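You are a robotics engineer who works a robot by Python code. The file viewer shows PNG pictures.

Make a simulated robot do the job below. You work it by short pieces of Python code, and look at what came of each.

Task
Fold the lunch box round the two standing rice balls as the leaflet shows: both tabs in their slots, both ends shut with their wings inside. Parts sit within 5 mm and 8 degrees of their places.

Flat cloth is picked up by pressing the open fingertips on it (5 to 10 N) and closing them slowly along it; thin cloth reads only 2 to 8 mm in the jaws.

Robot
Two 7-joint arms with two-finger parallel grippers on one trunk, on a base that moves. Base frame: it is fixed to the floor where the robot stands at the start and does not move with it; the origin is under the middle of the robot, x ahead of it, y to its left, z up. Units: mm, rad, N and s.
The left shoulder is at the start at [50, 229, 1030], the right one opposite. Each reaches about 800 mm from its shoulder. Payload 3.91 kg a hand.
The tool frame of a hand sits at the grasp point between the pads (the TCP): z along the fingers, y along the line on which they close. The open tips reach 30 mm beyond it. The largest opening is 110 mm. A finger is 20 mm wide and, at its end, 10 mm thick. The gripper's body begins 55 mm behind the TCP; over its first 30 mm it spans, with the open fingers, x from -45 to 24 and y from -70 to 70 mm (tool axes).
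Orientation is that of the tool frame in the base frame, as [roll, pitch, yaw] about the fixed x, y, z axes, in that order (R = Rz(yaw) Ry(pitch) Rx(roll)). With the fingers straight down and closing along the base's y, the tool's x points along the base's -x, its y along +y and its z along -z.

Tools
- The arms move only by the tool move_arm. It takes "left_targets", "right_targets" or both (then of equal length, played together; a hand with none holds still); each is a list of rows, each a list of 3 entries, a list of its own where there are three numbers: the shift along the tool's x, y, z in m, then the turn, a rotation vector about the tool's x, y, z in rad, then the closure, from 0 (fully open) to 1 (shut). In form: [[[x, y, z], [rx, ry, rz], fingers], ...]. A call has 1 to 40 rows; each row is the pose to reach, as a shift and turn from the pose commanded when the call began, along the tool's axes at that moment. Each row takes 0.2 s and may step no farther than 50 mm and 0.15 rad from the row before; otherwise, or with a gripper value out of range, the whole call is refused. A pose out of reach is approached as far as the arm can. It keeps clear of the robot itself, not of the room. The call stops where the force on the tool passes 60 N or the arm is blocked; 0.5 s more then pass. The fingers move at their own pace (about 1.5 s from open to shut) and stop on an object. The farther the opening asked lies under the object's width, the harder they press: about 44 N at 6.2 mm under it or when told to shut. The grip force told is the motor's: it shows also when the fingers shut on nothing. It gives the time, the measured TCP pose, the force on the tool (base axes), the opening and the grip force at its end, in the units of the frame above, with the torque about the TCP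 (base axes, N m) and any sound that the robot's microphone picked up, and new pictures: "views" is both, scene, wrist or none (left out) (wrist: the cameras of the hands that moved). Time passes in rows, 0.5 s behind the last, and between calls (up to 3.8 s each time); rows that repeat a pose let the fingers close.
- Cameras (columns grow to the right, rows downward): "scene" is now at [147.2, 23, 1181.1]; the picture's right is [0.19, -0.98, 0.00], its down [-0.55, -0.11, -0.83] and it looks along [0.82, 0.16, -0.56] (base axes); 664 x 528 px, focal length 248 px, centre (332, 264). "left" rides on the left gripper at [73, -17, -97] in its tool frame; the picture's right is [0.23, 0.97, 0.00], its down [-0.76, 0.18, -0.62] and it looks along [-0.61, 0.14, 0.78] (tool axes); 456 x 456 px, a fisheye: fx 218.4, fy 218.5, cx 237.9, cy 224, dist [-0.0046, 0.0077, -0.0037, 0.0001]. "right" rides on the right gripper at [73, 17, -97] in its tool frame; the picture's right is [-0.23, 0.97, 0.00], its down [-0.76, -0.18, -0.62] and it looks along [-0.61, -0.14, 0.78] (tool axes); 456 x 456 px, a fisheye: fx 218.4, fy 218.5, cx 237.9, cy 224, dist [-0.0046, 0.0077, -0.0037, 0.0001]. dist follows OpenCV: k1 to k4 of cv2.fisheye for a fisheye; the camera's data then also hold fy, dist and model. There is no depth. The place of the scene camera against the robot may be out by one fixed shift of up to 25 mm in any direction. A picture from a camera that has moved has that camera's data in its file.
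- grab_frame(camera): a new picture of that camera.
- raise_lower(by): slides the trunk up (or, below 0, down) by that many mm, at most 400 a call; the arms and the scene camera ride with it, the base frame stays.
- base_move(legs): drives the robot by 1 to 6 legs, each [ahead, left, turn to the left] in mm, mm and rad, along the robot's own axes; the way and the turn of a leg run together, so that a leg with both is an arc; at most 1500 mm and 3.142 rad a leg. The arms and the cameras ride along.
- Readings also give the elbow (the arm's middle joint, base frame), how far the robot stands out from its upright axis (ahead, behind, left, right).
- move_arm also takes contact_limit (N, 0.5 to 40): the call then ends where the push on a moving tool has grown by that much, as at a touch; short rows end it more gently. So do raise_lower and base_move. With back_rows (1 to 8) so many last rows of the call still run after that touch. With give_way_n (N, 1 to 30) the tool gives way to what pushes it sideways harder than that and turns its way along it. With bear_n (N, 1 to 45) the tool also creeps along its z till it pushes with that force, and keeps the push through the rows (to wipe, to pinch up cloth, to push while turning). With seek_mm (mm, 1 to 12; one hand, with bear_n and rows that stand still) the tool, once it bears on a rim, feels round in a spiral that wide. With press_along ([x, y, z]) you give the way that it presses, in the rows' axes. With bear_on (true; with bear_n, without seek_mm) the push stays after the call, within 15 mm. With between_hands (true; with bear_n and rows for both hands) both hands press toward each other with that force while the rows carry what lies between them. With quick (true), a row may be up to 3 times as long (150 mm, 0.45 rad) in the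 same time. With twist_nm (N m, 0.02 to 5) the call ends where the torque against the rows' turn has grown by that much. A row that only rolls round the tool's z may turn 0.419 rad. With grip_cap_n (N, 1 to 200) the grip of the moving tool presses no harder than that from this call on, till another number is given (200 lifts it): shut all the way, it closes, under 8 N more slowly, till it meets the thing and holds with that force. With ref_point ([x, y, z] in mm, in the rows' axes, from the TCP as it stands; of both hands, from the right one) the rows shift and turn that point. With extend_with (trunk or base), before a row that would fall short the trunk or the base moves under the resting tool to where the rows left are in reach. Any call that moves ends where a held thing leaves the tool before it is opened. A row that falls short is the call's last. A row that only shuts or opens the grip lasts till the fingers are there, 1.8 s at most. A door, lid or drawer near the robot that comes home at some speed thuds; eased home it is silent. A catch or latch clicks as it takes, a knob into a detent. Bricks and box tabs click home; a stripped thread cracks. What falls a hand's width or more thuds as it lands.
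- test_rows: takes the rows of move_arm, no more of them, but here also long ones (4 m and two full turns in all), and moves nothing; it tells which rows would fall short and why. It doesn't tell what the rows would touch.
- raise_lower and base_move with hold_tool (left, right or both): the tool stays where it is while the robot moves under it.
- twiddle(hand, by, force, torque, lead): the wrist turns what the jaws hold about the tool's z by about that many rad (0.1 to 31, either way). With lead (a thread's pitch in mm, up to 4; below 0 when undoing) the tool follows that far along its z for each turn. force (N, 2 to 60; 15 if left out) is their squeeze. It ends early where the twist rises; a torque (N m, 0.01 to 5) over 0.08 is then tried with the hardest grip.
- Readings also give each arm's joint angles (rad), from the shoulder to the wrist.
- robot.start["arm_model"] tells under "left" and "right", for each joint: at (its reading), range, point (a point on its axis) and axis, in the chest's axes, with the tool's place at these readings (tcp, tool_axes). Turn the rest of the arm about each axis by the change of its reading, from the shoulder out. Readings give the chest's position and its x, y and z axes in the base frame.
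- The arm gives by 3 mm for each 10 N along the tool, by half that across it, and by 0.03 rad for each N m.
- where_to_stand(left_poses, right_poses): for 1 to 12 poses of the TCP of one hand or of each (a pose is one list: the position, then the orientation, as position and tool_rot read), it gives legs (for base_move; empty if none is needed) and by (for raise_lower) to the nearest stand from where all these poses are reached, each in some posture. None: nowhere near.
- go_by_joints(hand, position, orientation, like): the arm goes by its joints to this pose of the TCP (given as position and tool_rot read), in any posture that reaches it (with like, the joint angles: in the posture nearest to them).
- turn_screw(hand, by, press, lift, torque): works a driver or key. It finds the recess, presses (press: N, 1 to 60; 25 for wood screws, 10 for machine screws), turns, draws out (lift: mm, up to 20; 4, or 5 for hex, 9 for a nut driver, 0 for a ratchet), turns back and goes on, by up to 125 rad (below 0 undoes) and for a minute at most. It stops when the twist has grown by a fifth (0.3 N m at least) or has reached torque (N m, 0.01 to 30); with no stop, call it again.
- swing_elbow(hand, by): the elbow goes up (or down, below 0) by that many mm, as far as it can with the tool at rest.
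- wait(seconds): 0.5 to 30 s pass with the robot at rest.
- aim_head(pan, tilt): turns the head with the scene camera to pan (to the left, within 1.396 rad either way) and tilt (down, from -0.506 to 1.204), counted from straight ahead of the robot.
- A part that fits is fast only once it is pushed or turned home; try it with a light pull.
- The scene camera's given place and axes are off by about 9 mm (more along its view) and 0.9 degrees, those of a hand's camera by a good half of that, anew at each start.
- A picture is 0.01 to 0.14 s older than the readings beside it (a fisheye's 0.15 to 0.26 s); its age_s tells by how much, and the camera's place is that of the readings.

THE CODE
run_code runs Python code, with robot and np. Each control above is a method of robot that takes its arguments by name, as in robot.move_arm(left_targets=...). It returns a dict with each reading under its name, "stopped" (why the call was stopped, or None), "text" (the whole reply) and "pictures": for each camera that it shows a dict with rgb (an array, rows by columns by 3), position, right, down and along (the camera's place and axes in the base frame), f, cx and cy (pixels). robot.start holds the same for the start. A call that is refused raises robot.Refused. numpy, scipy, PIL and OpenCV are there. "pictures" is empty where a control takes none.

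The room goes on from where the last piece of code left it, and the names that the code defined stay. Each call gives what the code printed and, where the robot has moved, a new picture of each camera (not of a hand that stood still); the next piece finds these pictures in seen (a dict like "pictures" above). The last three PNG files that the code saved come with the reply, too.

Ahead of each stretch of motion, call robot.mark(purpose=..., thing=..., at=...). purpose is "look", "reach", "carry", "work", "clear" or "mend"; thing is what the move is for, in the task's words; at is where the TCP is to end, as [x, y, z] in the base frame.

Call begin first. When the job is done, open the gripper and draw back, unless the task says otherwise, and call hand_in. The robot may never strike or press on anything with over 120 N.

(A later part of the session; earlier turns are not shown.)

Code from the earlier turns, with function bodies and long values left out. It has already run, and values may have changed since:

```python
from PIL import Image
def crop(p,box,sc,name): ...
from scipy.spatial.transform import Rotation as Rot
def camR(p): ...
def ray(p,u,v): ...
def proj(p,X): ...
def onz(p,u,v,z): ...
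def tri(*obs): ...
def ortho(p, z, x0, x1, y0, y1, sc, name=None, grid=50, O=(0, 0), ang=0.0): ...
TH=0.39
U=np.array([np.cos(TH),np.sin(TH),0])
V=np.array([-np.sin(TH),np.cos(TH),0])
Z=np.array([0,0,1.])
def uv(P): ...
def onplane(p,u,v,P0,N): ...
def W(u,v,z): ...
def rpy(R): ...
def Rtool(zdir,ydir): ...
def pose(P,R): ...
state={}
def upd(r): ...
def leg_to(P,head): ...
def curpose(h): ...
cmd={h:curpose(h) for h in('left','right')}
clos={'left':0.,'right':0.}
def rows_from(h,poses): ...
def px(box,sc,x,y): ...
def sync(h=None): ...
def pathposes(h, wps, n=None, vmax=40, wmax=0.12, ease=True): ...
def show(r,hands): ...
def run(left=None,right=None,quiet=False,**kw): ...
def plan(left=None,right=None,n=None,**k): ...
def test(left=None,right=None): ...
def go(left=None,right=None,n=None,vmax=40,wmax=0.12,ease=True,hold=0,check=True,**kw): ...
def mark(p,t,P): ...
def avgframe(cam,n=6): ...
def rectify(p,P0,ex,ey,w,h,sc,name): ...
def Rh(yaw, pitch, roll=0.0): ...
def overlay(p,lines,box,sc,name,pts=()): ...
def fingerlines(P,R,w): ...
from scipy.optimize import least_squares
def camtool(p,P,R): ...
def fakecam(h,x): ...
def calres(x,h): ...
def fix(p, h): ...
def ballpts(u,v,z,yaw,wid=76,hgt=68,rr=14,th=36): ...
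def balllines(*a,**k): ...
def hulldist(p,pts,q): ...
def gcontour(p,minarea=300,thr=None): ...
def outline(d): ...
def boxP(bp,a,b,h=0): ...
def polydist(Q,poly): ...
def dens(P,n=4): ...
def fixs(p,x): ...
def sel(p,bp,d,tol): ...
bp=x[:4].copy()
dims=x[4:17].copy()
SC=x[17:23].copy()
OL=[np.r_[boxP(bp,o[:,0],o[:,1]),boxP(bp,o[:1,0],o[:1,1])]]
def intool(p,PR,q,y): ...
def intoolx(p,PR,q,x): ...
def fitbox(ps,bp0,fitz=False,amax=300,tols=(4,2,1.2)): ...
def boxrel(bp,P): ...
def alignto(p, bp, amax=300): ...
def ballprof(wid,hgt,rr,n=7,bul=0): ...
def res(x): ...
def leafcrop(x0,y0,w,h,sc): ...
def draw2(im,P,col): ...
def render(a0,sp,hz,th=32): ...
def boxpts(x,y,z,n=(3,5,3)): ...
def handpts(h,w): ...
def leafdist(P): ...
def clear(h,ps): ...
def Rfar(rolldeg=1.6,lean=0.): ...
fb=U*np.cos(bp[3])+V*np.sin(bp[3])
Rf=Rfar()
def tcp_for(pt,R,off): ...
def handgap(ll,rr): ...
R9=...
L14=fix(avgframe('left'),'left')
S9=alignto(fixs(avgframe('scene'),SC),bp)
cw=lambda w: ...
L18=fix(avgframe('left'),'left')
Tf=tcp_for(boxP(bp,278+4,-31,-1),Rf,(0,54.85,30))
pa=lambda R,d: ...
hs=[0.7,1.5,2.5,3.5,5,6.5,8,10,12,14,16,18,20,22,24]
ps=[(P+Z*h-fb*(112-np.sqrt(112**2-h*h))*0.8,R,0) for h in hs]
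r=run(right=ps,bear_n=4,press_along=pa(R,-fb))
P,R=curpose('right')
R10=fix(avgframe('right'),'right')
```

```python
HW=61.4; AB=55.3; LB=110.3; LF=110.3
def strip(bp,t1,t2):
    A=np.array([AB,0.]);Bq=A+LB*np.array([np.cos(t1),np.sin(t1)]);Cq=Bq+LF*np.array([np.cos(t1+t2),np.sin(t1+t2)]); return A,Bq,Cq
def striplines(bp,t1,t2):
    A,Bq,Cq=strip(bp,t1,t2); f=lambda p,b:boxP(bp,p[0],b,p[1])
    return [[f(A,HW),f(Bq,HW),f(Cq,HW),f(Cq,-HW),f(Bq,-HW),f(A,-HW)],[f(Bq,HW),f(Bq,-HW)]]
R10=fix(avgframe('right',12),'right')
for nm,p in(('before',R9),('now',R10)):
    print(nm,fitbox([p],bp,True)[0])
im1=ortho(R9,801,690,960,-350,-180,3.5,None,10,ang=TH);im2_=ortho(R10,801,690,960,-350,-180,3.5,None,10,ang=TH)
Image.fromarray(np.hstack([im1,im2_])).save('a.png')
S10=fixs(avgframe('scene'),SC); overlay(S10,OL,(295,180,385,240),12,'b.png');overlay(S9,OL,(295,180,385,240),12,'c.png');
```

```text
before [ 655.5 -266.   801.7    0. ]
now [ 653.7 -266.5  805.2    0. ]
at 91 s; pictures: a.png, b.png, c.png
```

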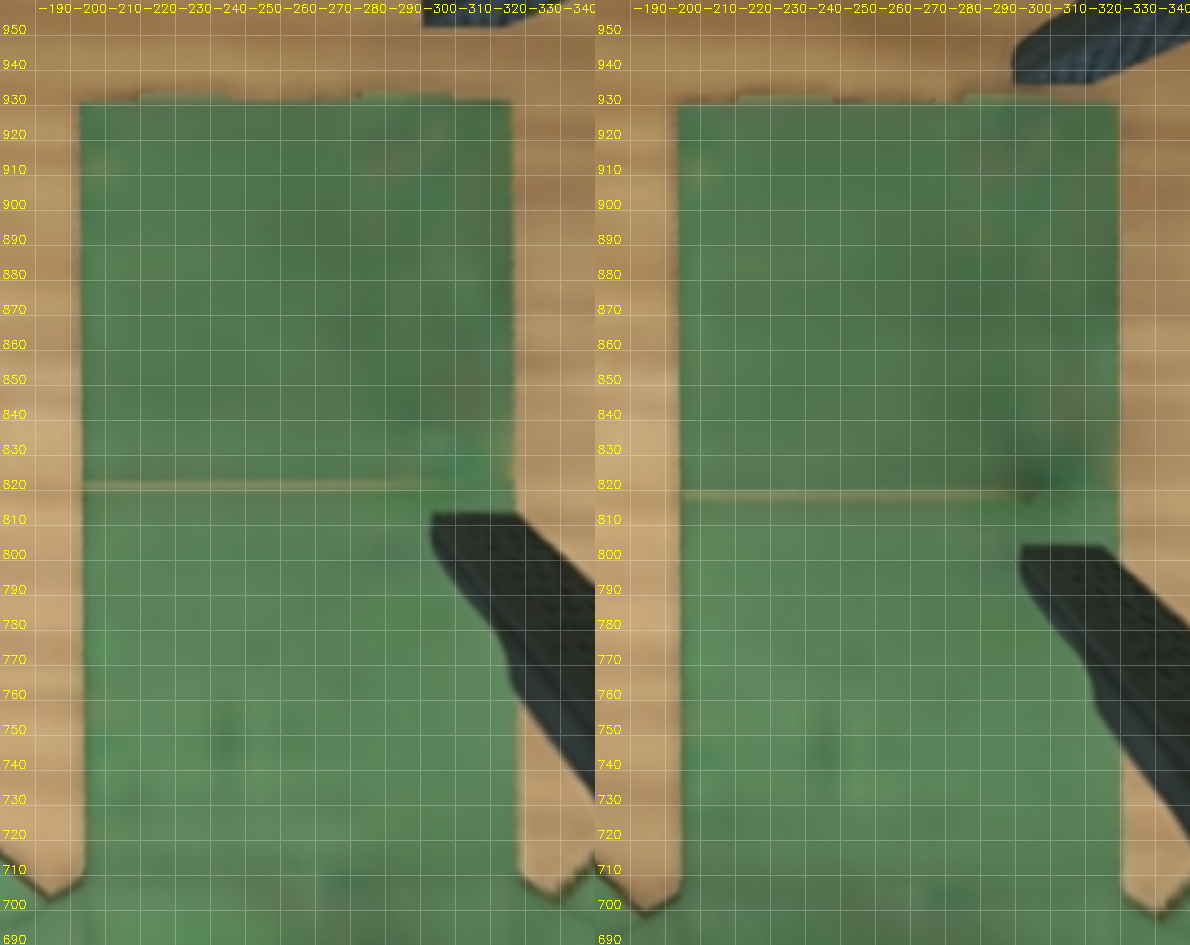

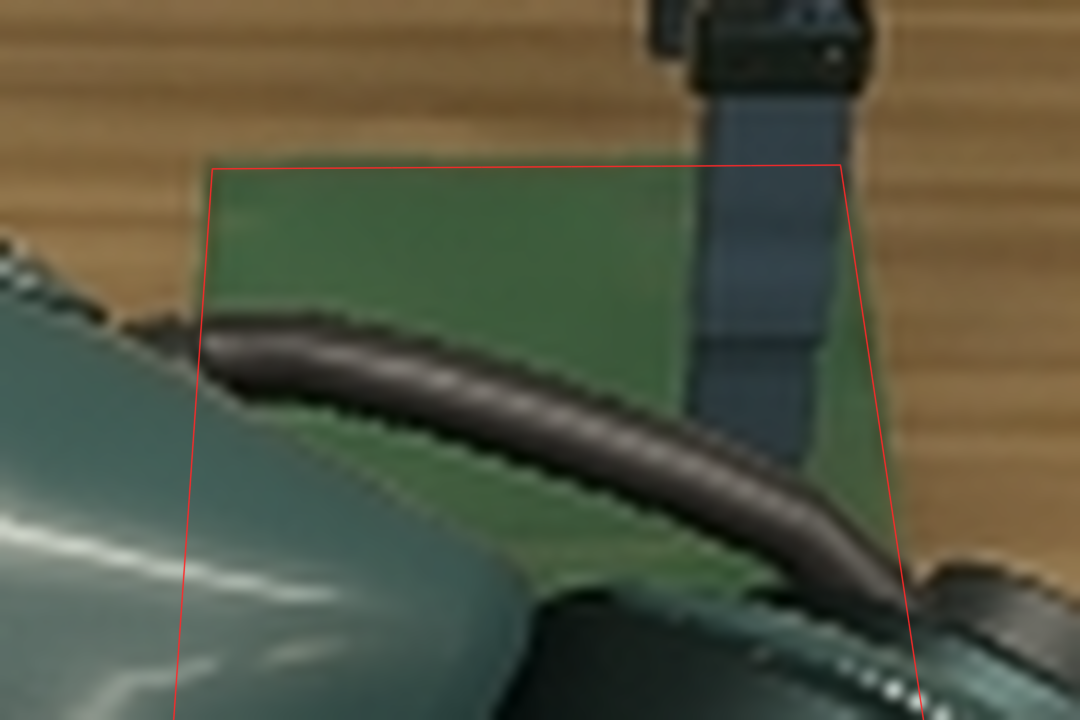

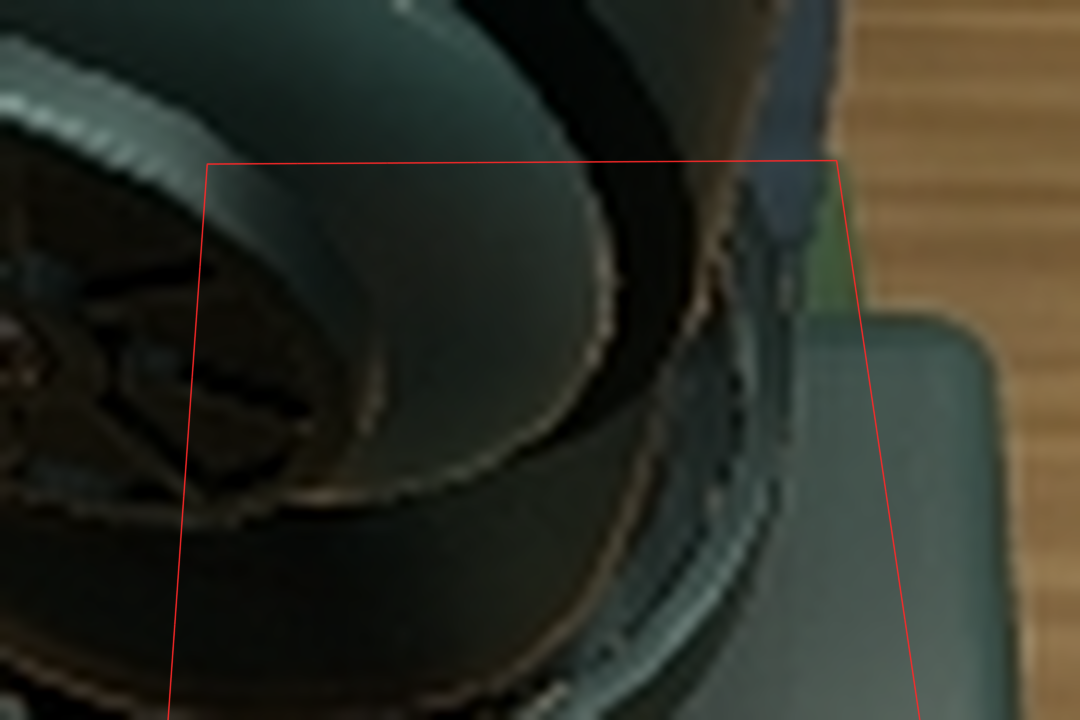

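```python
L19=fix(avgframe('left',10),'left'); print('left cam floor',fitbox([L19],bp,True,60)[0],'before',fitbox([L18],bp,True,60)[0])
print(state['left_position'],uv(state['left_position']))
o=outline(dims)
def fullpoly(bp,t1,t2):
    A,Bq,Cq=strip(bp,t1,t2); h=len(o)//2
    pts=[(a,b,0) for a,b in o[:h-1]]+[(Bq[0],dims[0],Bq[1]),(Cq[0],dims[0],Cq[1]),(Cq[0],-dims[0],Cq[1]),(Bq[0],-dims[0],Bq[1])]+[(a,b,0) for a,b in o[h+1:]]
    pts=np.array(pts); return boxP(bp,pts[:,0],pts[:,1],pts[:,2])
def fitstrip(ps,bp0,t=(0,0),tols=(4,2.5,1.5),camw=0.7):
    x=np.r_[bp0[0],bp0[1],bp0[3],t,np.zeros(6*len(ps))]
    def polys(x):
        P=dens(fullpoly([x[0],x[1],801,x[2]],x[3],x[4])); return [proj(fixs(p,x[5+6*i:11+6*i]),P) for i,p in enumerate(ps)]
    G=[gcontour(p) for p in ps]
    for tol in tols:
        Qs=[Q[np.abs(polydist(Q,pp))<tol][::4] for Q,pp in zip(G,polys(x))]
        def res(y):
            c=y[5:].reshape(-1,6); return np.r_[np.concatenate([polydist(Q,pp)*0.3 for Q,pp in zip(Qs,polys(y))]),(c[:,:3]/camw).ravel(),(c[:,3:]/0.003).ravel()]
        f=least_squares(res,x,loss='soft_l1',f_scale=0.2,x_scale=np.r_[1,1,.01,.01,.01,np.tile([1,1,1,.003,.003,.003],len(ps))]); x=f.x
    return x,[len(q) for q in Qs]
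x,nq=fitstrip([R10,L19,S10],bp); print(x[:2],np.degrees(x[2:5]),nq,x[5:].reshape(-1,6)[:,:3],strip(bp,x[3],x[4]))
x0,nq=fitstrip([R9,L14],bp); print(x0[:2],np.degrees(x0[2:5]),nq,x0[5:].reshape(-1,6)[:,:3],strip(bp,x0[3],x0[4]))
overlay(L19,OL,(40,40,430,260),3.4,'a.png');overlay(S10,OL,(245,255,440,345),7,'b.png');
```

```text
left cam floor [ 654.6 -265.7  801.2    0. ] before [ 653.9 -265.9  800.6    0. ]
[698.5, -1.6, 833.4] [ 645.4 -267.   833.4]
[ 654.4 -265.3] [ 0.2  0.8 -0.6] [699, 670, 406] [[ 0.2 -0.9  1.3]
 [-0.1  0.4 -0. ]
 [-0.   0.8 -0.1]] (array([55.3,  0. ]), array([165.6,   1.5]), array([275.9,   1.9]))
[ 654.7 -265.2] [ 0.4  0.5 -0.8] [708, 718] [[-0.4  0.   0.1]
 [-0.   0.6  0.1]] (array([55.3,  0. ]), array([165.6,   1. ]), array([275.9,   0.5]))
at 91 s; pictures: a.png, b.png
```

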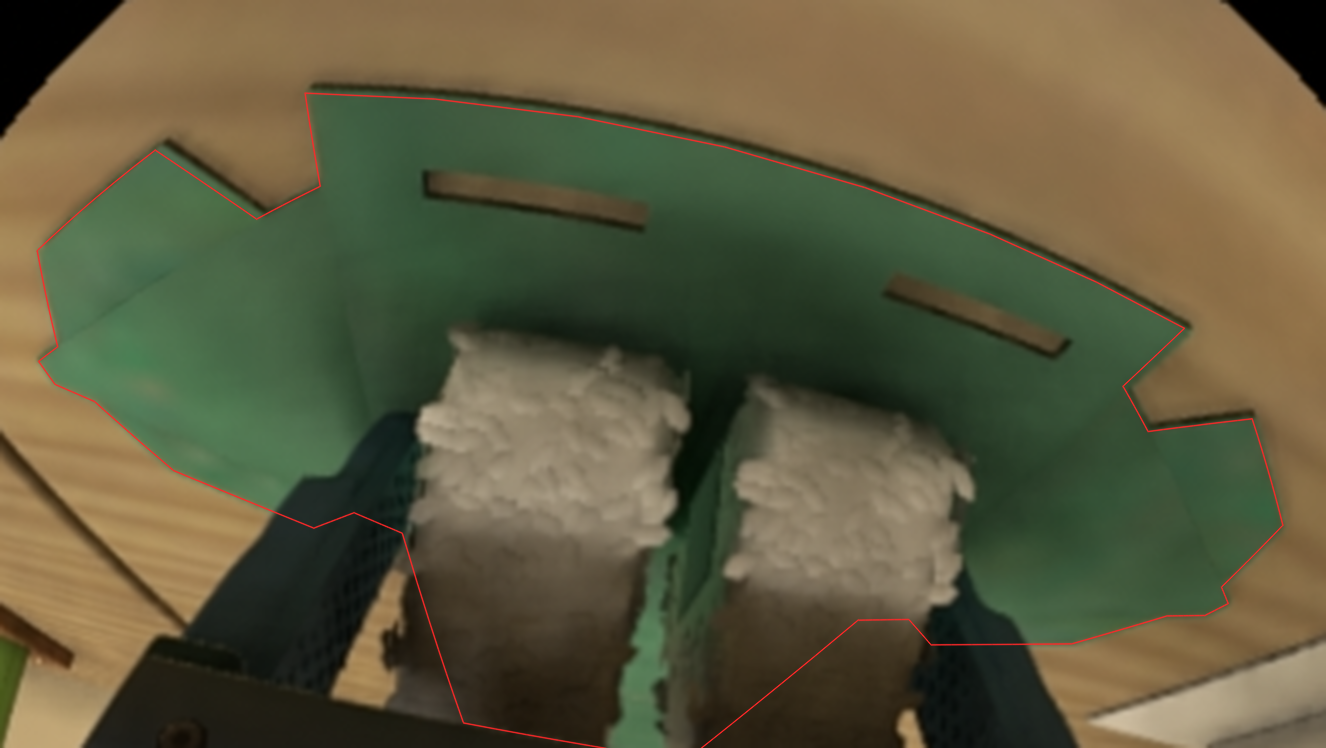

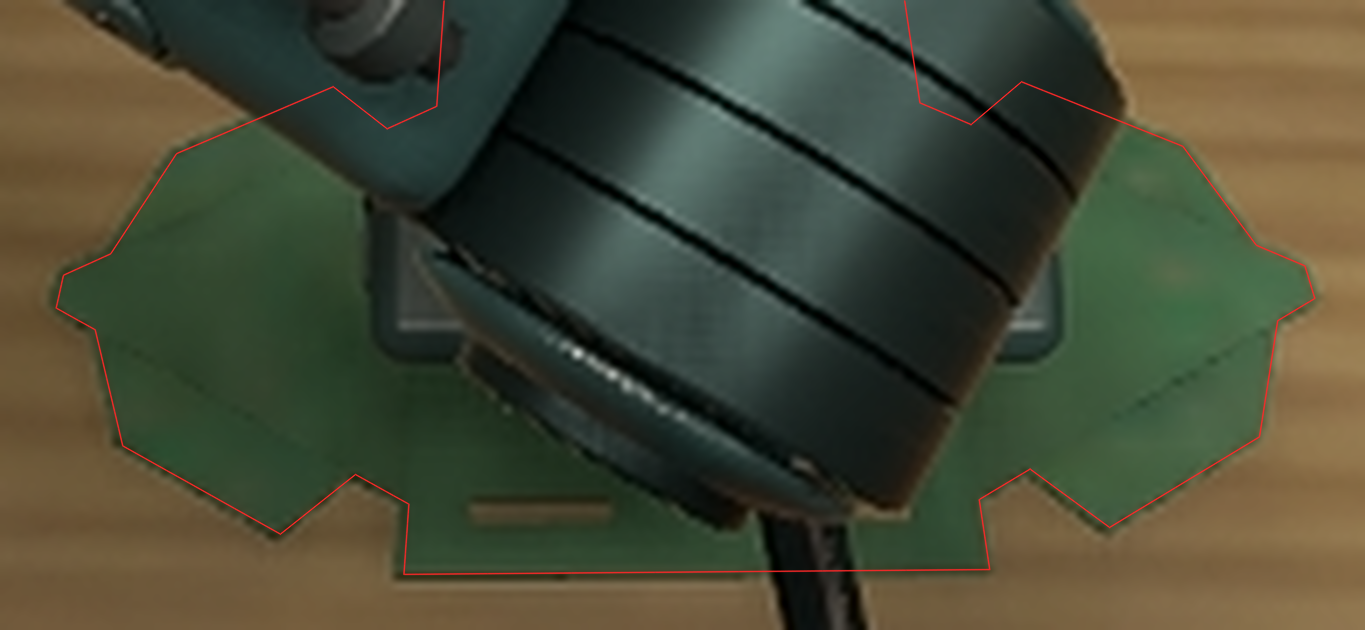

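```python
bp[:2]=[654.8,-265.8]; fb=U*np.cos(bp[3])+V*np.sin(bp[3]); lb=np.cross(Z,fb)
OL=[np.r_[boxP(bp,o[:,0],o[:,1]),boxP(bp,o[:1,0],o[:1,1])]]
sync(); P,R=cmd['left']
mark('work','floor of the box',P)
r=run(left=[(P,R,clos['left'])]*4,bear_n=20,press_along=pa(R,-Z),bear_on=True)
Tf=tcp_for(boxP(bp,278+4,-31,-1),Rf,(0,54.85,30))
mark('mend','back wall of the box',Tf)
ps=pathposes('right',[(Tf+Z*5,Rf,0)],vmax=10)+[(Tf+Z*z,Rf,0) for z in np.arange(4,-5.1,-1)]
r=run(right=ps,contact_limit=3)
P,R=cmd['right']; print('pad edge',boxrel(bp,P+R@np.array([0,54.85,30])),'near',boxrel(bp,P+R@np.array([0,-54.85,30])))
ps=[(P-fb*min(3,1.0*(i+1))-Z*1.0,R,0) for i in range(9)]
r=run(right=ps,bear_n=9,press_along=pa(R,-fb))
print(uv(r['left_ft_force']),r['right_torque'])
P,R=curpose('right'); print('pad edge',boxrel(bp,P+R@np.array([0,54.85,30])))
R11=fix(avgframe('right'),'right'); crop(R11,(270,110,380,220),9,'a.png')
```

```text
left uvz [ 645.2 -267.1  833.1] cmd [ 645.2 -267.1  833.1] rot err 0.0 F [-0.7  2.5 21.1] w 94.5 grip 0.5 q [1.871, 0.101, -1.922, 2.149, 1.162, -1.396, 2.119] elbow [ 635.5   -5.2 1117. ]
stopped: None ["left joints allow a turn about the tool's z of: [5.236, -1.222]"] chest z 1032.2
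right uvz [ 882.9 -296.4  831.5] cmd [ 882.9 -296.4  831.5] rot err 0.0 F [-0.5 -0.1  0.9] w 109.6 grip 0.0 q [1.503, 0.075, -1.452, 0.799, -1.679, 1.625, -0.838] elbow [ 650.4 -482.7 1013.2]
stopped: stopped in row 11 (right hand): the force on the tool changed by as much as was asked; the commanded pose now lies on the row's line, as far along as the tool got ["right joints allow a turn about the tool's z of: [3.84, -2.094]", "stopped in row 11 (right hand): the force on the tool changed by as much as was asked; the commanded pose now lies on the row's line, as far along as the tool got"] chest z 1032.0
pad edge [282.  -32.   -0.9] near [172.4 -31.1   1.9]
right uvz [ 879.  -297.3  831. ] cmd [ 879.  -297.3  831. ] rot err 0.0 F [ 7.3 -0.1  0.6] w 110.0 grip 1.5 q [1.499, 0.103, -1.452, 0.86, -1.682, 1.62, -0.806] elbow [ 651.3 -488.8 1010.9]
stopped: None ["right joints allow a turn about the tool's z of: [3.84, -2.094]"] chest z 1032.0
[-1.5  3.7 21.7] [0.13, -0.22, 0.07]
pad edge [278.3 -32.7  -1. ]
at 96 s; pictures: scene, right, a.png
```

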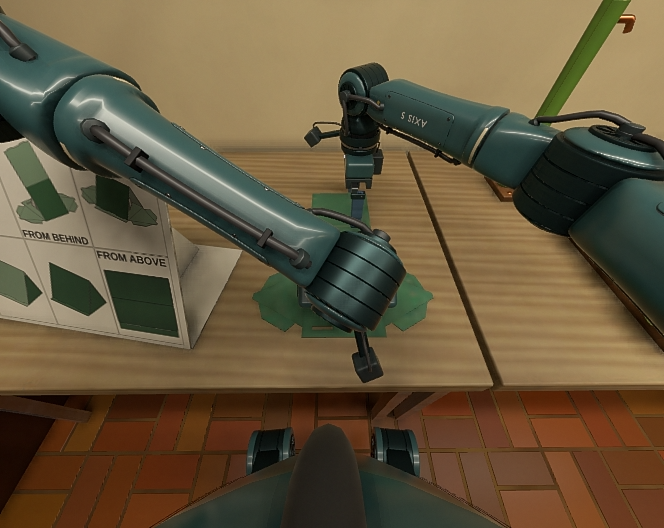

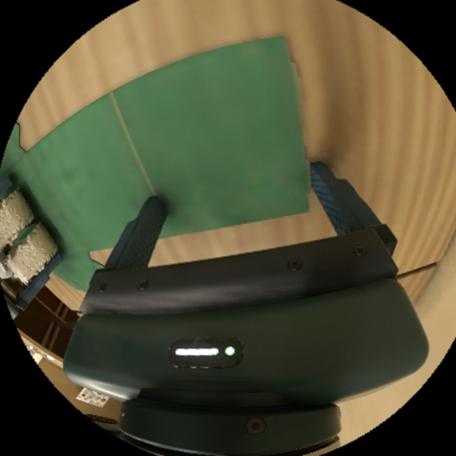

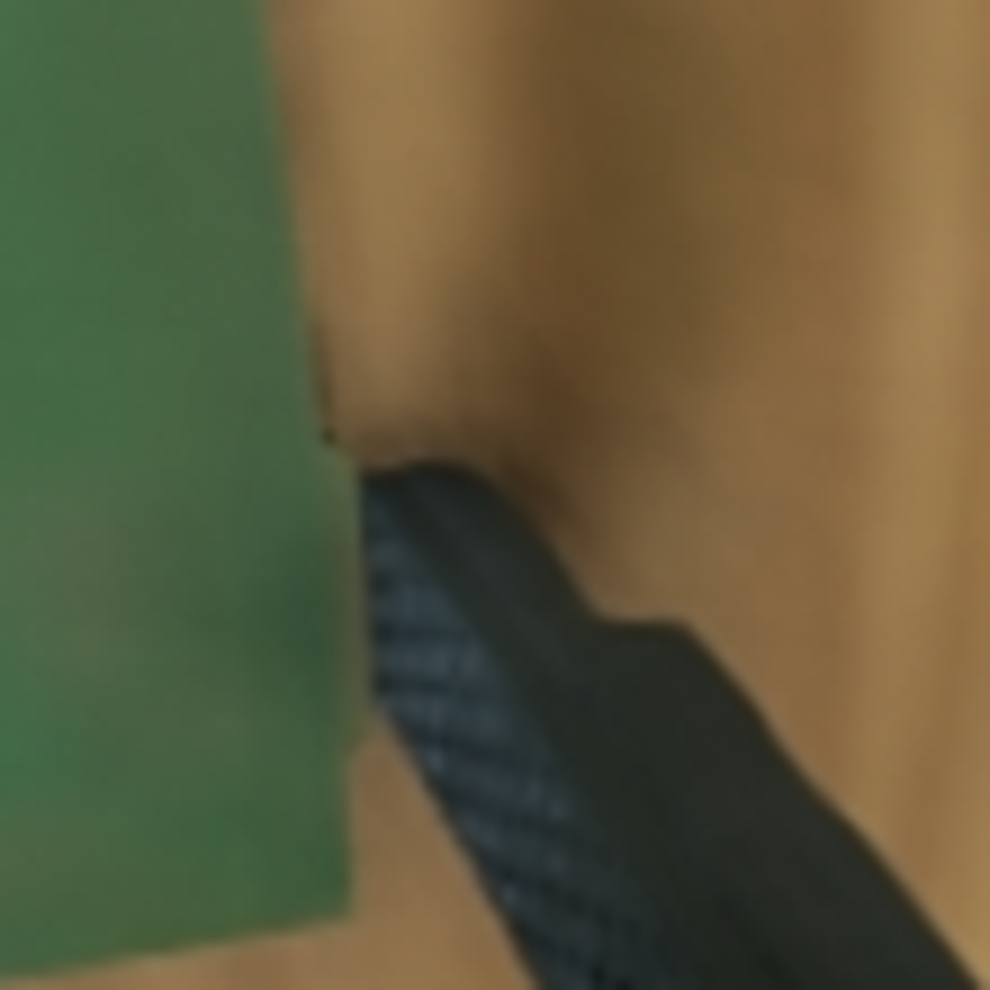

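```python
sync('right'); P,R=cmd['right']; E0=P+R@np.array([0,54.85,30])
hs=[1,2.5,4.5,7,10,14,18,22,27,32,37,42,45]
ps=[]
for h in hs:
    ph=np.radians(16)*np.clip((h-3)/30,0,1)
    Rn=Rot.from_rotvec(fb*ph).as_matrix()@R   # fingers lean to the left, wrist to the right
    ps.append((tcp_for(E0+Z*h-fb*(112-np.sqrt(112**2-h*h)),Rn,(0,54.85,30)),Rn,0))
print(uv(ps[-1][1][:,2]*100),test(right=ps))
mark('work','back wall of the box',ps[-1][0])
r=run(right=ps,bear_n=9,press_along=pa(R,-fb))
print(uv(r['left_ft_force']),r['right_torque'])
P,R=curpose('right'); print('pad edge',boxrel(bp,P+R@np.array([0,54.85,30])))
R12=fix(avgframe('right'),'right'); overlay(R12,OL,(0,0,380,290),3.5,'a.png');
```

```text
[ -1.9  28.  -96. ] every row is in reach
right uvz [ 869.7 -305.1  874.6] cmd [ 869.7 -305.1  874.6] rot err 0.0 F [ 3.6 -1.4  0.8] w 110.0 grip 1.2 q [1.484, 0.281, -1.306, 1.054, -1.553, 1.562, -0.796] elbow [ 647.2 -547.1 1010. ]
stopped: None ["right joints allow a turn about the tool's z of: [3.84, -2.094]"] chest z 1032.1
[-2.6  3.  21.1] [0.06, -0.15, -0.1]
pad edge [269.1 -32.4  43.7]
at 99 s; pictures: scene, right, a.png
```

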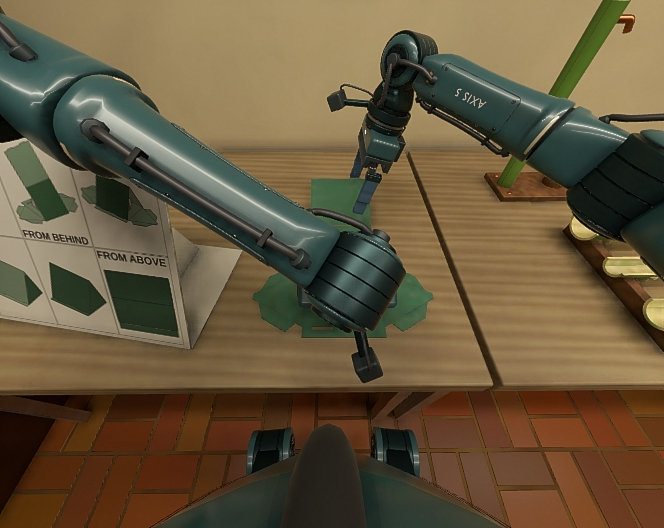

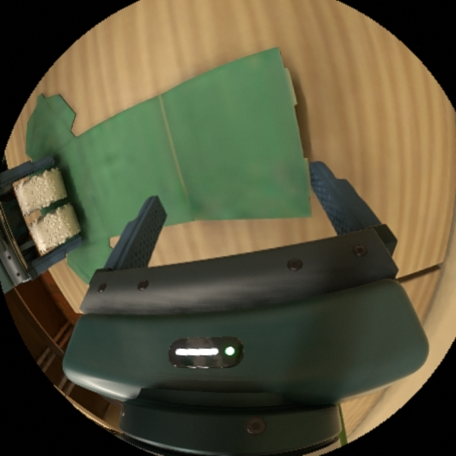

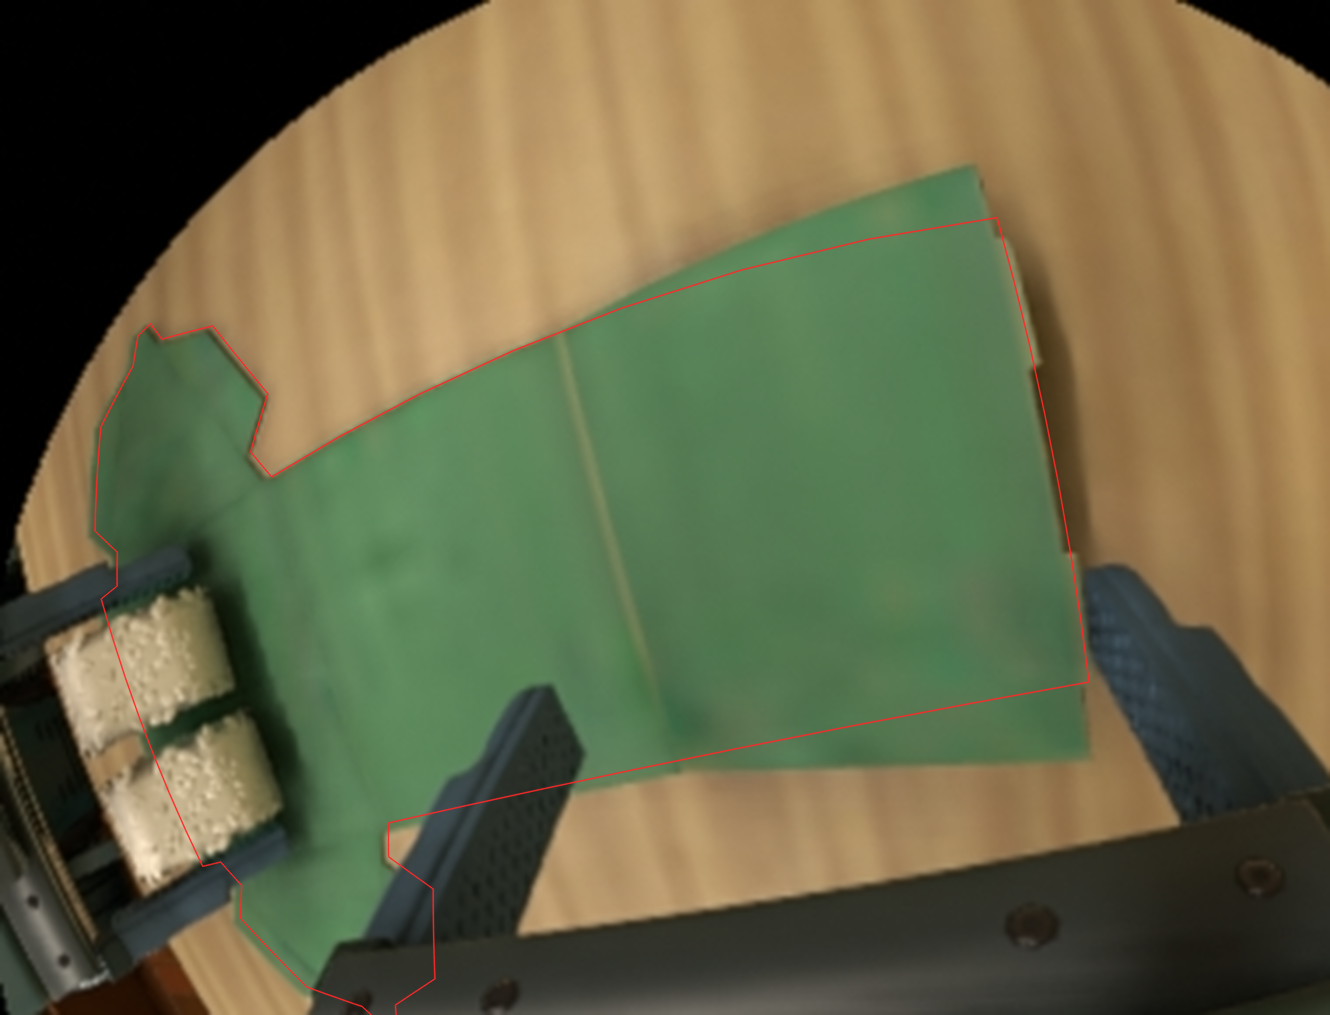

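```python
sync('right'); P,R=cmd['right']
th0=np.arcsin(44.5/112)
ps=[]
for i,t in enumerate(np.linspace(th0,np.radians(58),10)[1:]):
    ps.append((P+Z*112*(np.sin(t)-np.sin(th0))+fb*(112*(np.cos(t)-np.cos(th0))-min(1.5,0.5*(i+1))),R,0))
mark('work','back wall of the box',ps[-1][0])
r=run(right=ps,bear_n=5,press_along=pa(R,-fb))
P,R=curpose('right'); print('pad edge',boxrel(bp,P+R@np.array([0,54.85,30])))
R13=fix(avgframe('right'),'right'); overlay(R13,OL+striplines(bp,0,np.radians(58)),(0,0,400,310),3.3,'a.png');
```

```text
right uvz [ 840.2 -304.4  924.6] cmd [ 840.2 -304.4  924.6] rot err 0.0 F [ 1.3 -0.7  0.5] w 109.9 grip 0.6 q [1.548, 0.339, -1.267, 1.21, -1.503, 1.644, -0.679] elbow [ 641.9 -560.6 1024.8]
stopped: None ["right joints allow a turn about the tool's z of: [3.665, -2.269]"] chest z 1032.1
pad edge [239.5 -31.4  93.6]
at 102 s; pictures: scene, right, a.png
```

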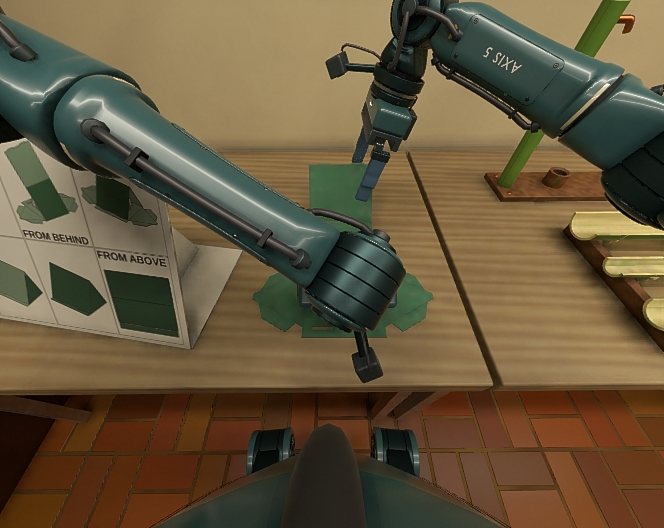

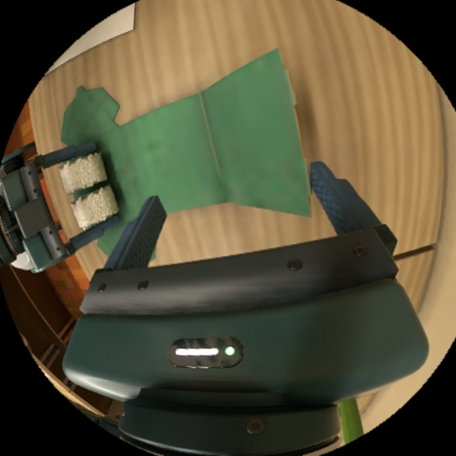

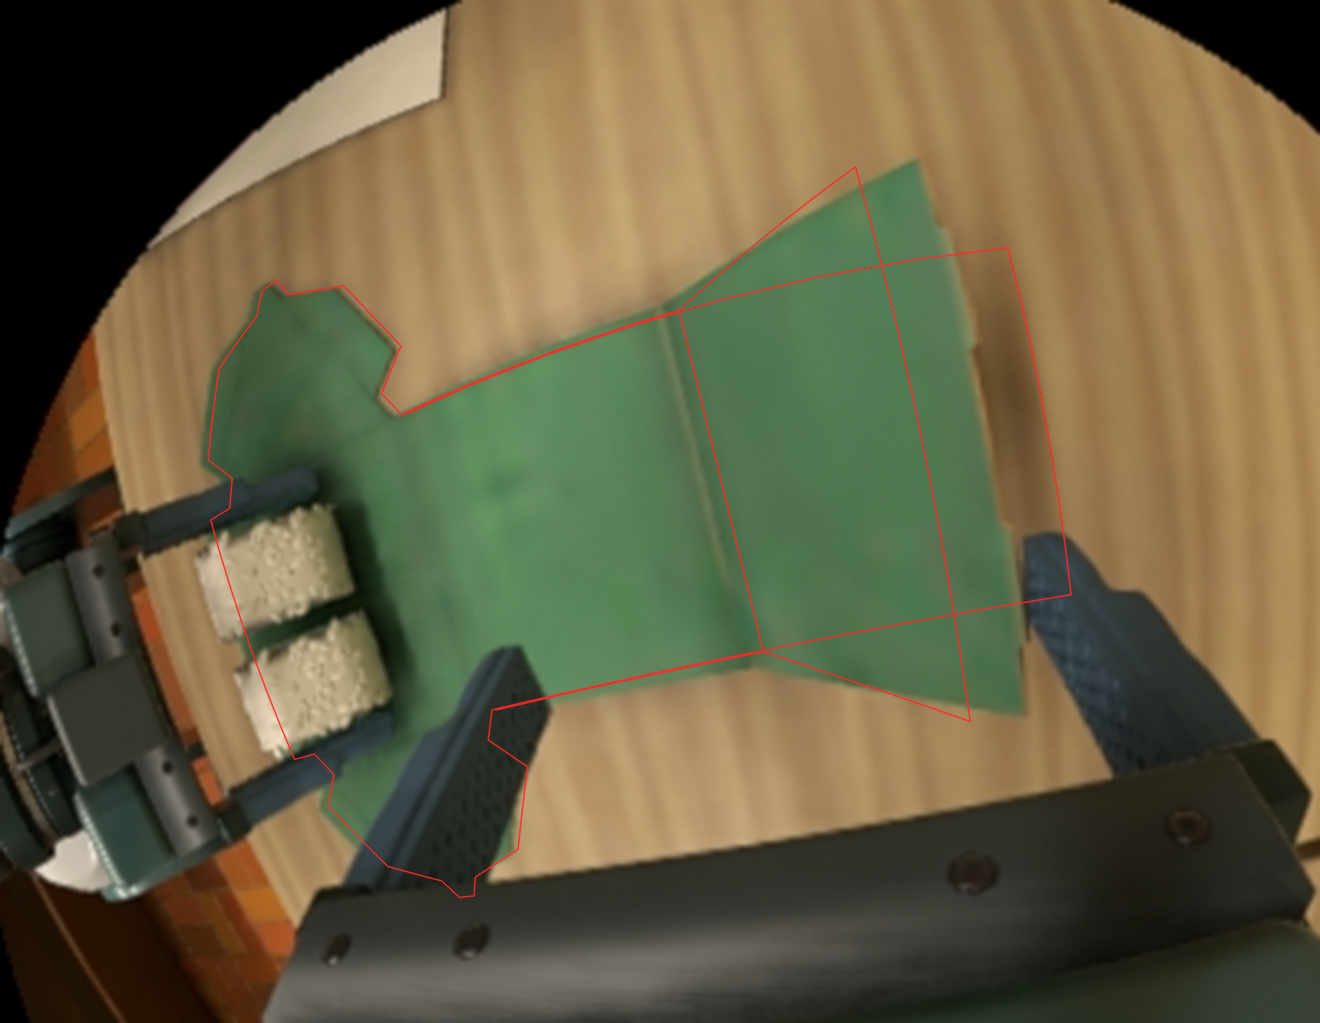

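```python
sync('right'); P,R=cmd['right']
seq=[(-3,1.5,110),(-7,3,110),(-11,4,110),(-14,4,106),(-15,4,98),(-15.5,3,88),(-16,2,78),(-16.5,0,68)]
ps=[(P+fb*a+Z*h,R,cw(w)) for a,h,w in seq]
mark('reach','front wall of the box',P-fb*16-Z*14)
r=run(right=ps,contact_limit=8)
P,R=curpose('right'); w=r['right_width']; print('pad edge',boxrel(bp,P+R@np.array([0,w/2,30])))
R14=fix(avgframe('right'),'right'); overlay(R14,OL+striplines(bp,0,np.radians(70)),(0,0,400,310),3.3,'a.png');
```

```text
right uvz [ 825.5 -304.2  924.7] cmd [ 823.7 -304.4  924.6] rot err 0.7 F [ 0.2 -1.3  1.1] w 79.4 grip 0.3 q [1.534, 0.375, -1.26, 1.3, -1.491, 1.641, -0.621] elbow [ 640.1 -572.  1030.1]
stopped: None ["right joints allow a turn about the tool's z of: [3.665, -2.269]"] chest z 1032.1
pad edge [209.4 -30.9  93.6]
at 105 s; pictures: scene, right, a.png
```

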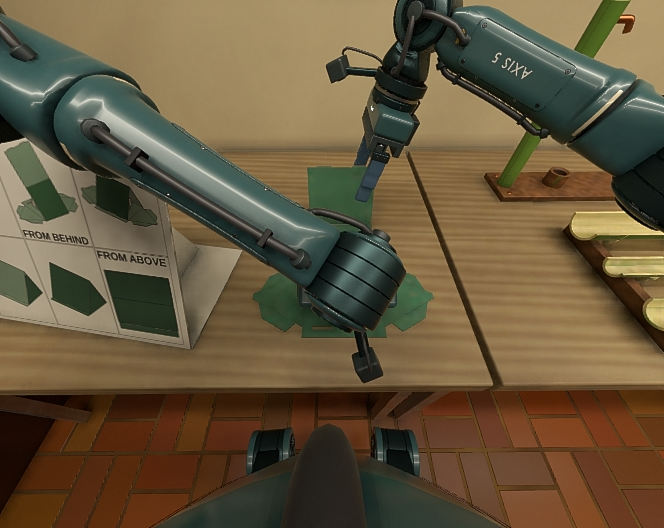

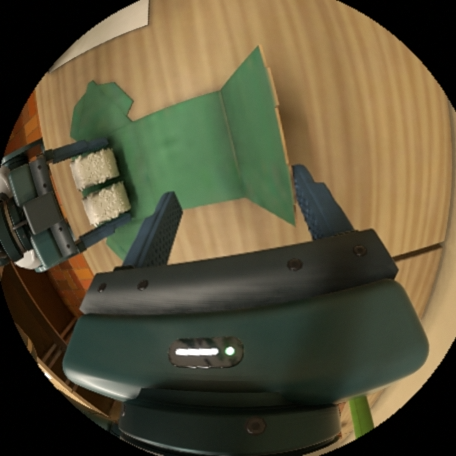

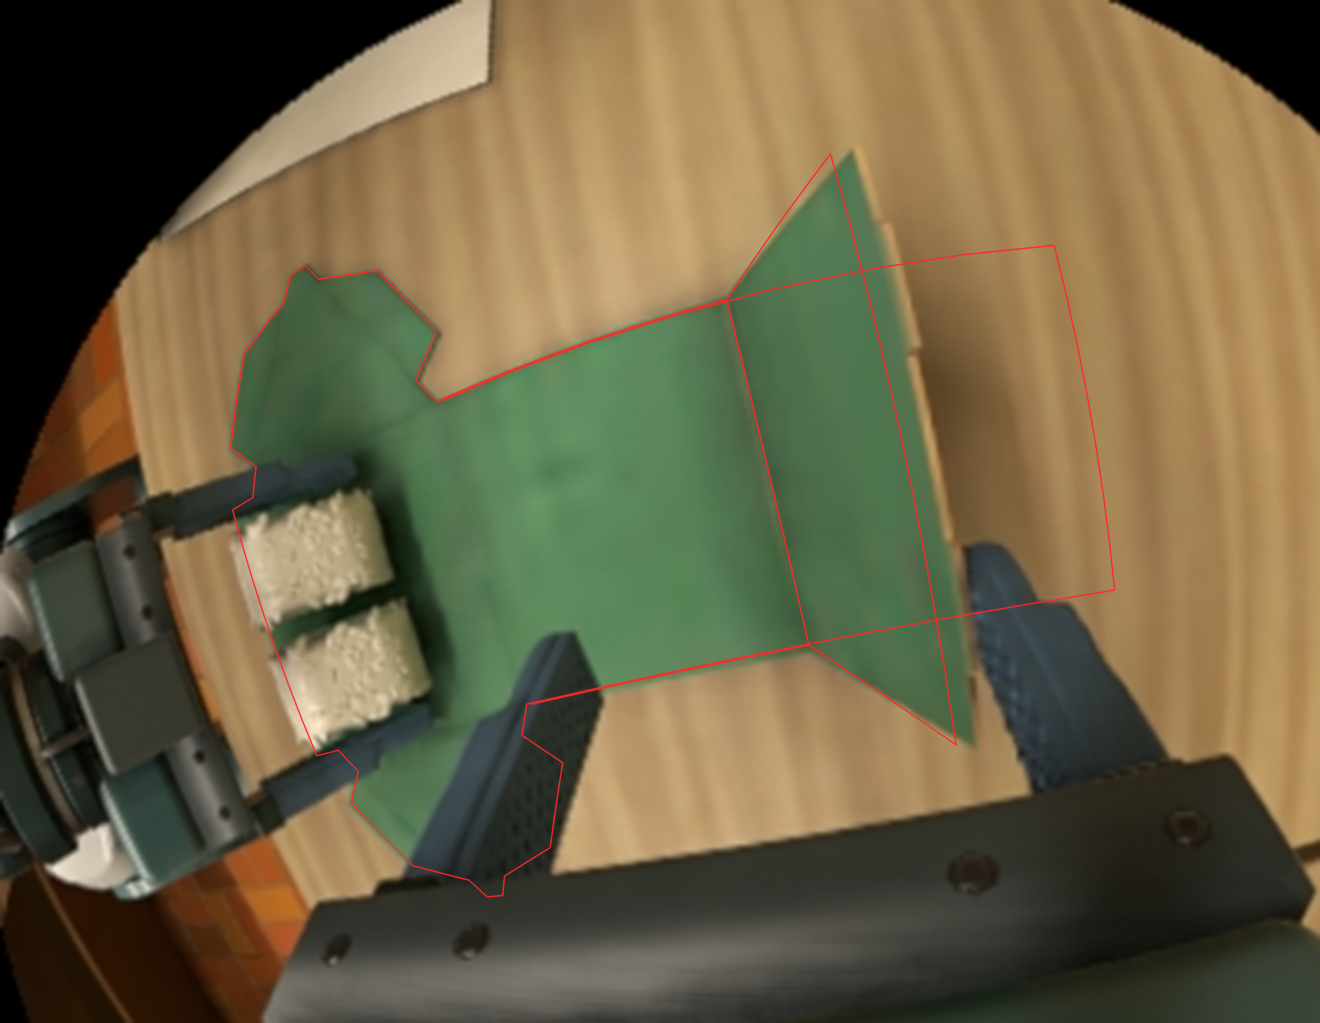

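```python
sync('right'); P,R=cmd['right']; q0=boxrel(bp,P); print(q0)
da=166.5-q0[0]
seq=[(0.3,-1,60),(0.6,-4,44),(1,-8,28),(1,-11,14),(1,-12,8),(1,-12,0),(1,-12,0)]
ps=[(P+fb*da*a+Z*h,R,cw(w)) for a,h,w in seq]
mark('reach','front wall of the box',ps[-1][0])
r=run(right=ps,grip_cap_n=15)
P,R=curpose('right'); w=r['right_width']; print('pad edge',boxrel(bp,P+R@np.array([0,w/2,30])),r['right_torque'])
R15=fix(avgframe('right'),'right'); overlay(R15,OL+striplines(bp,0,np.radians(90)),(0,0,400,310),3.3,'a.png');
```

```text
[170.6 -39.1 123.7]
right uvz [ 820.9 -303.5  913.3] cmd [ 821.5 -304.2  912.7] rot err 0.7 F [3.2 0.4 1.2] w 2.0 grip 12.7 q [1.515, 0.389, -1.269, 1.335, -1.51, 1.618, -0.611] elbow [ 640.3 -576.4 1023.2]
stopped: None ["right joints allow a turn about the tool's z of: [3.665, -2.269]"] chest z 1032.1
pad edge [166.3 -30.2  83.4] [0.09, -0.23, 0.01]
at 110 s; pictures: scene, right, a.png
```

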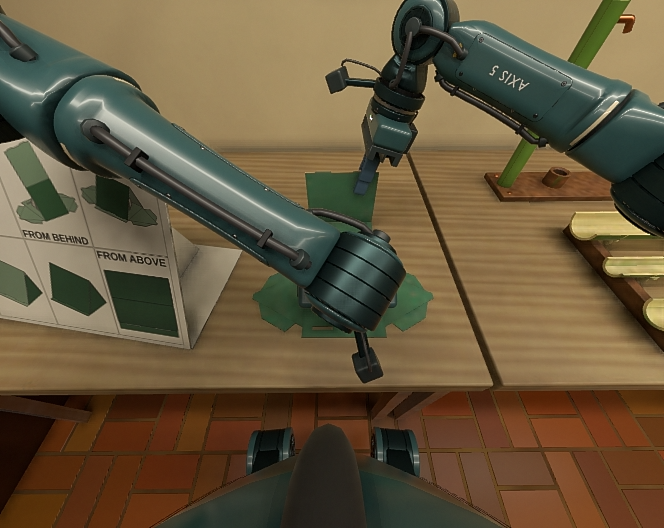

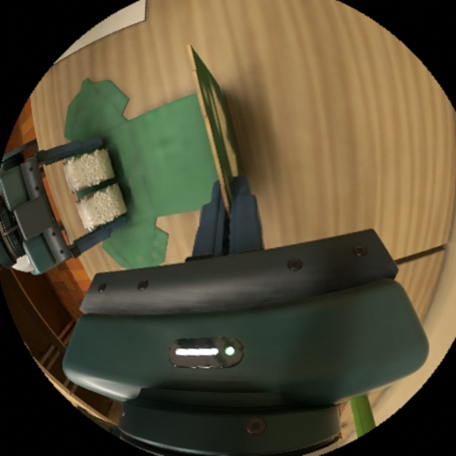

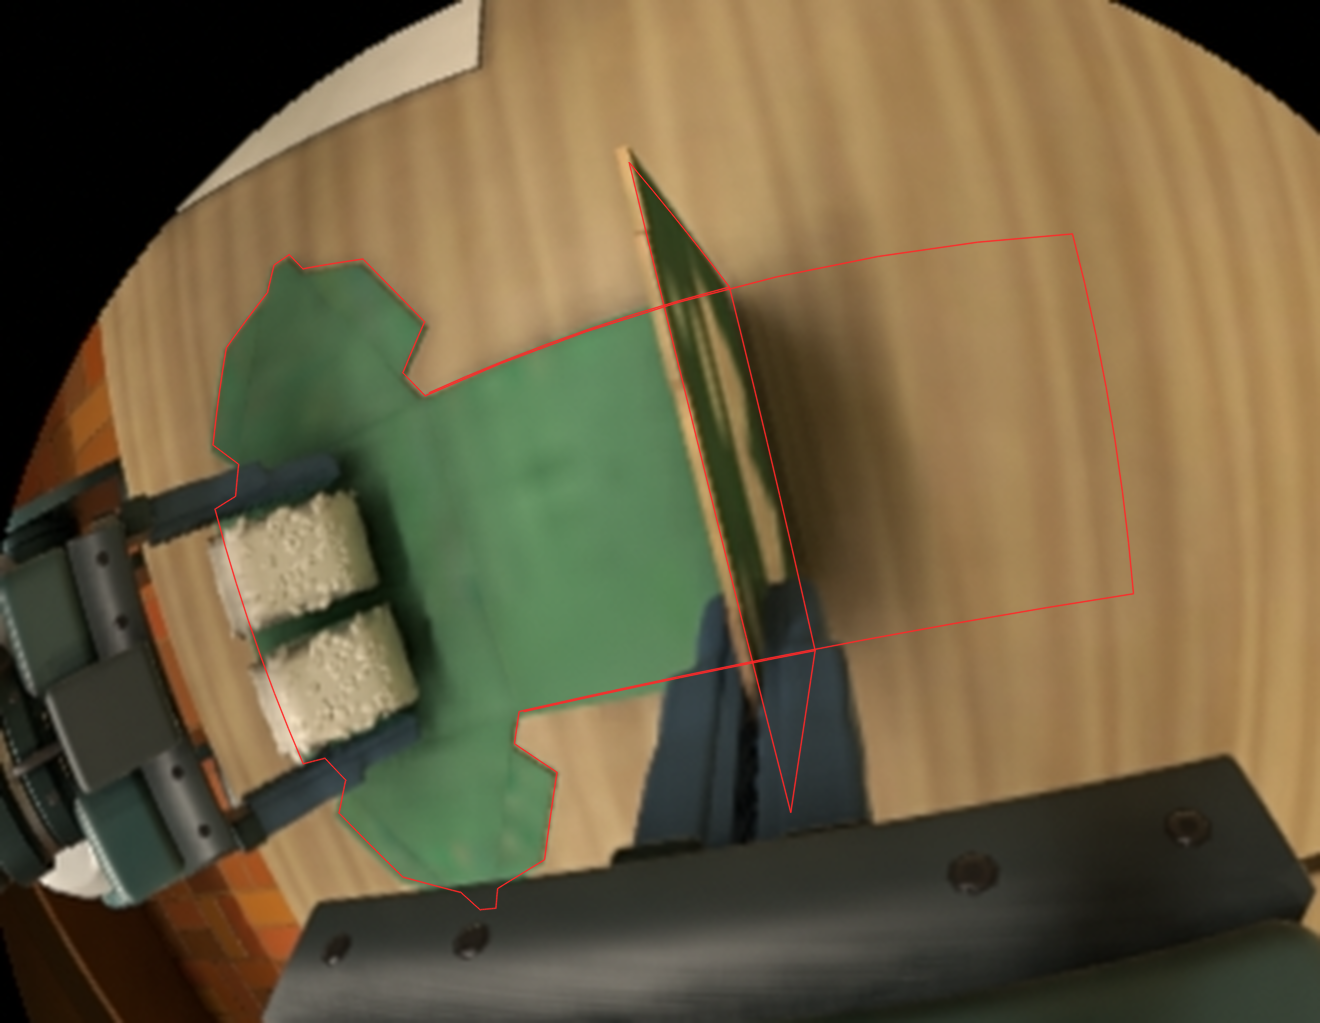

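```python
sync('right'); P0,R0_=cmd['right']
def rotb(a): return Rot.from_rotvec(-lb*a).as_matrix()   # turn that raises the strip
def ridge(t1): return boxP(bp,AB+LB*np.cos(t1),0,LB*np.sin(t1)-0.5)
K0=ridge(0)-fb*2.0
def pinchpose(t1,ph):
    Q=rotb(ph-np.pi/2); return (ridge(t1)+Q@(P0-K0),Q@R0_,1.0)
Lh=(curpose('left')[0],curpose('left')[1],clos['left'])
for t1e,phe in[(85,105),(90,105),(100,105),(90,115),(80,115)]:
    ts=np.linspace(0,1,19)[1:]; ts=0.5*ts+0.5*(3*ts**2-2*ts**3)
    ps=[pinchpose(np.radians(t1e)*t,np.pi/2+np.radians(phe-90)*t) for t in ts]
    print(t1e,phe,test(right=ps)[:140],handgap([Lh]*3,ps[-3:]))
```

```text
85 105 every row is in reach [51.9 46.3 40.4]
90 105 every row is in reach [46.4 38.8 32.8]
100 105 every row is in reach [32.4 25.2 20.4]
90 115 every row is in reach [17.8  8.4  2.2]
80 115 every row is in reach [26.4 20.8 17.7]
at 110 s; pictures: scene
```

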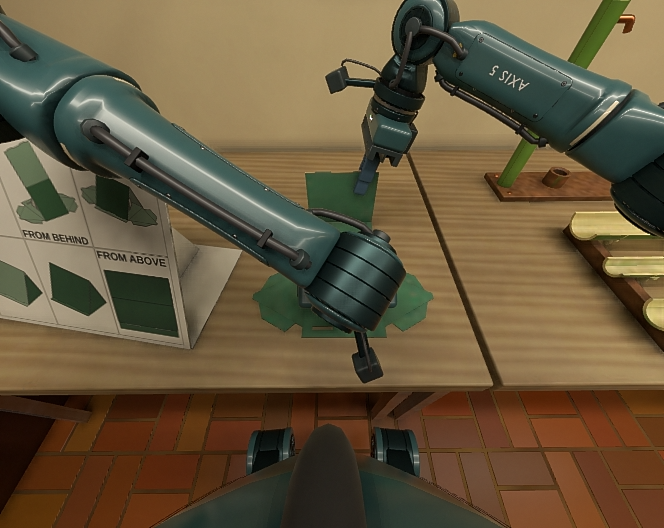

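```python
t1e,phe=88,101
ts=np.linspace(0,1,19)[1:]; ts=0.5*ts+0.5*(3*ts**2-2*ts**3)
ps=[pinchpose(np.radians(t1e)*t,np.pi/2+np.radians(phe-90)*t) for t in ts]
print(handgap([Lh]*2,ps[-2:]))
mark('work','back wall of the box',ps[-1][0])
r=run(right=ps)
print(uv(r['left_ft_force']),r['right_torque'])
R16=fix(avgframe('right'),'right'); overlay(R16,OL+striplines(bp,np.radians(t1e),np.radians(phe-t1e)),(0,0,400,310),3.3,'a.png');
```

```text
[54.3 48.8]
right uvz [ 695.2 -305.9 1024. ] cmd [ 694.8 -304.  1021.9] rot err 0.9 F [  1.   -0.3 -13.9] w 2.0 grip 11.8 q [1.689, 0.543, -1.134, 1.894, -1.41, 1.709, -0.183] elbow [ 616.4 -620.7 1073.5]
stopped: None ["right joints allow a turn about the tool's z of: [3.142, -2.793]"] chest z 1031.3
[-1.6  0.4 22.2] [-0.04, 0.12, 0.07]
at 114 s; pictures: scene, right, left, a.png
```

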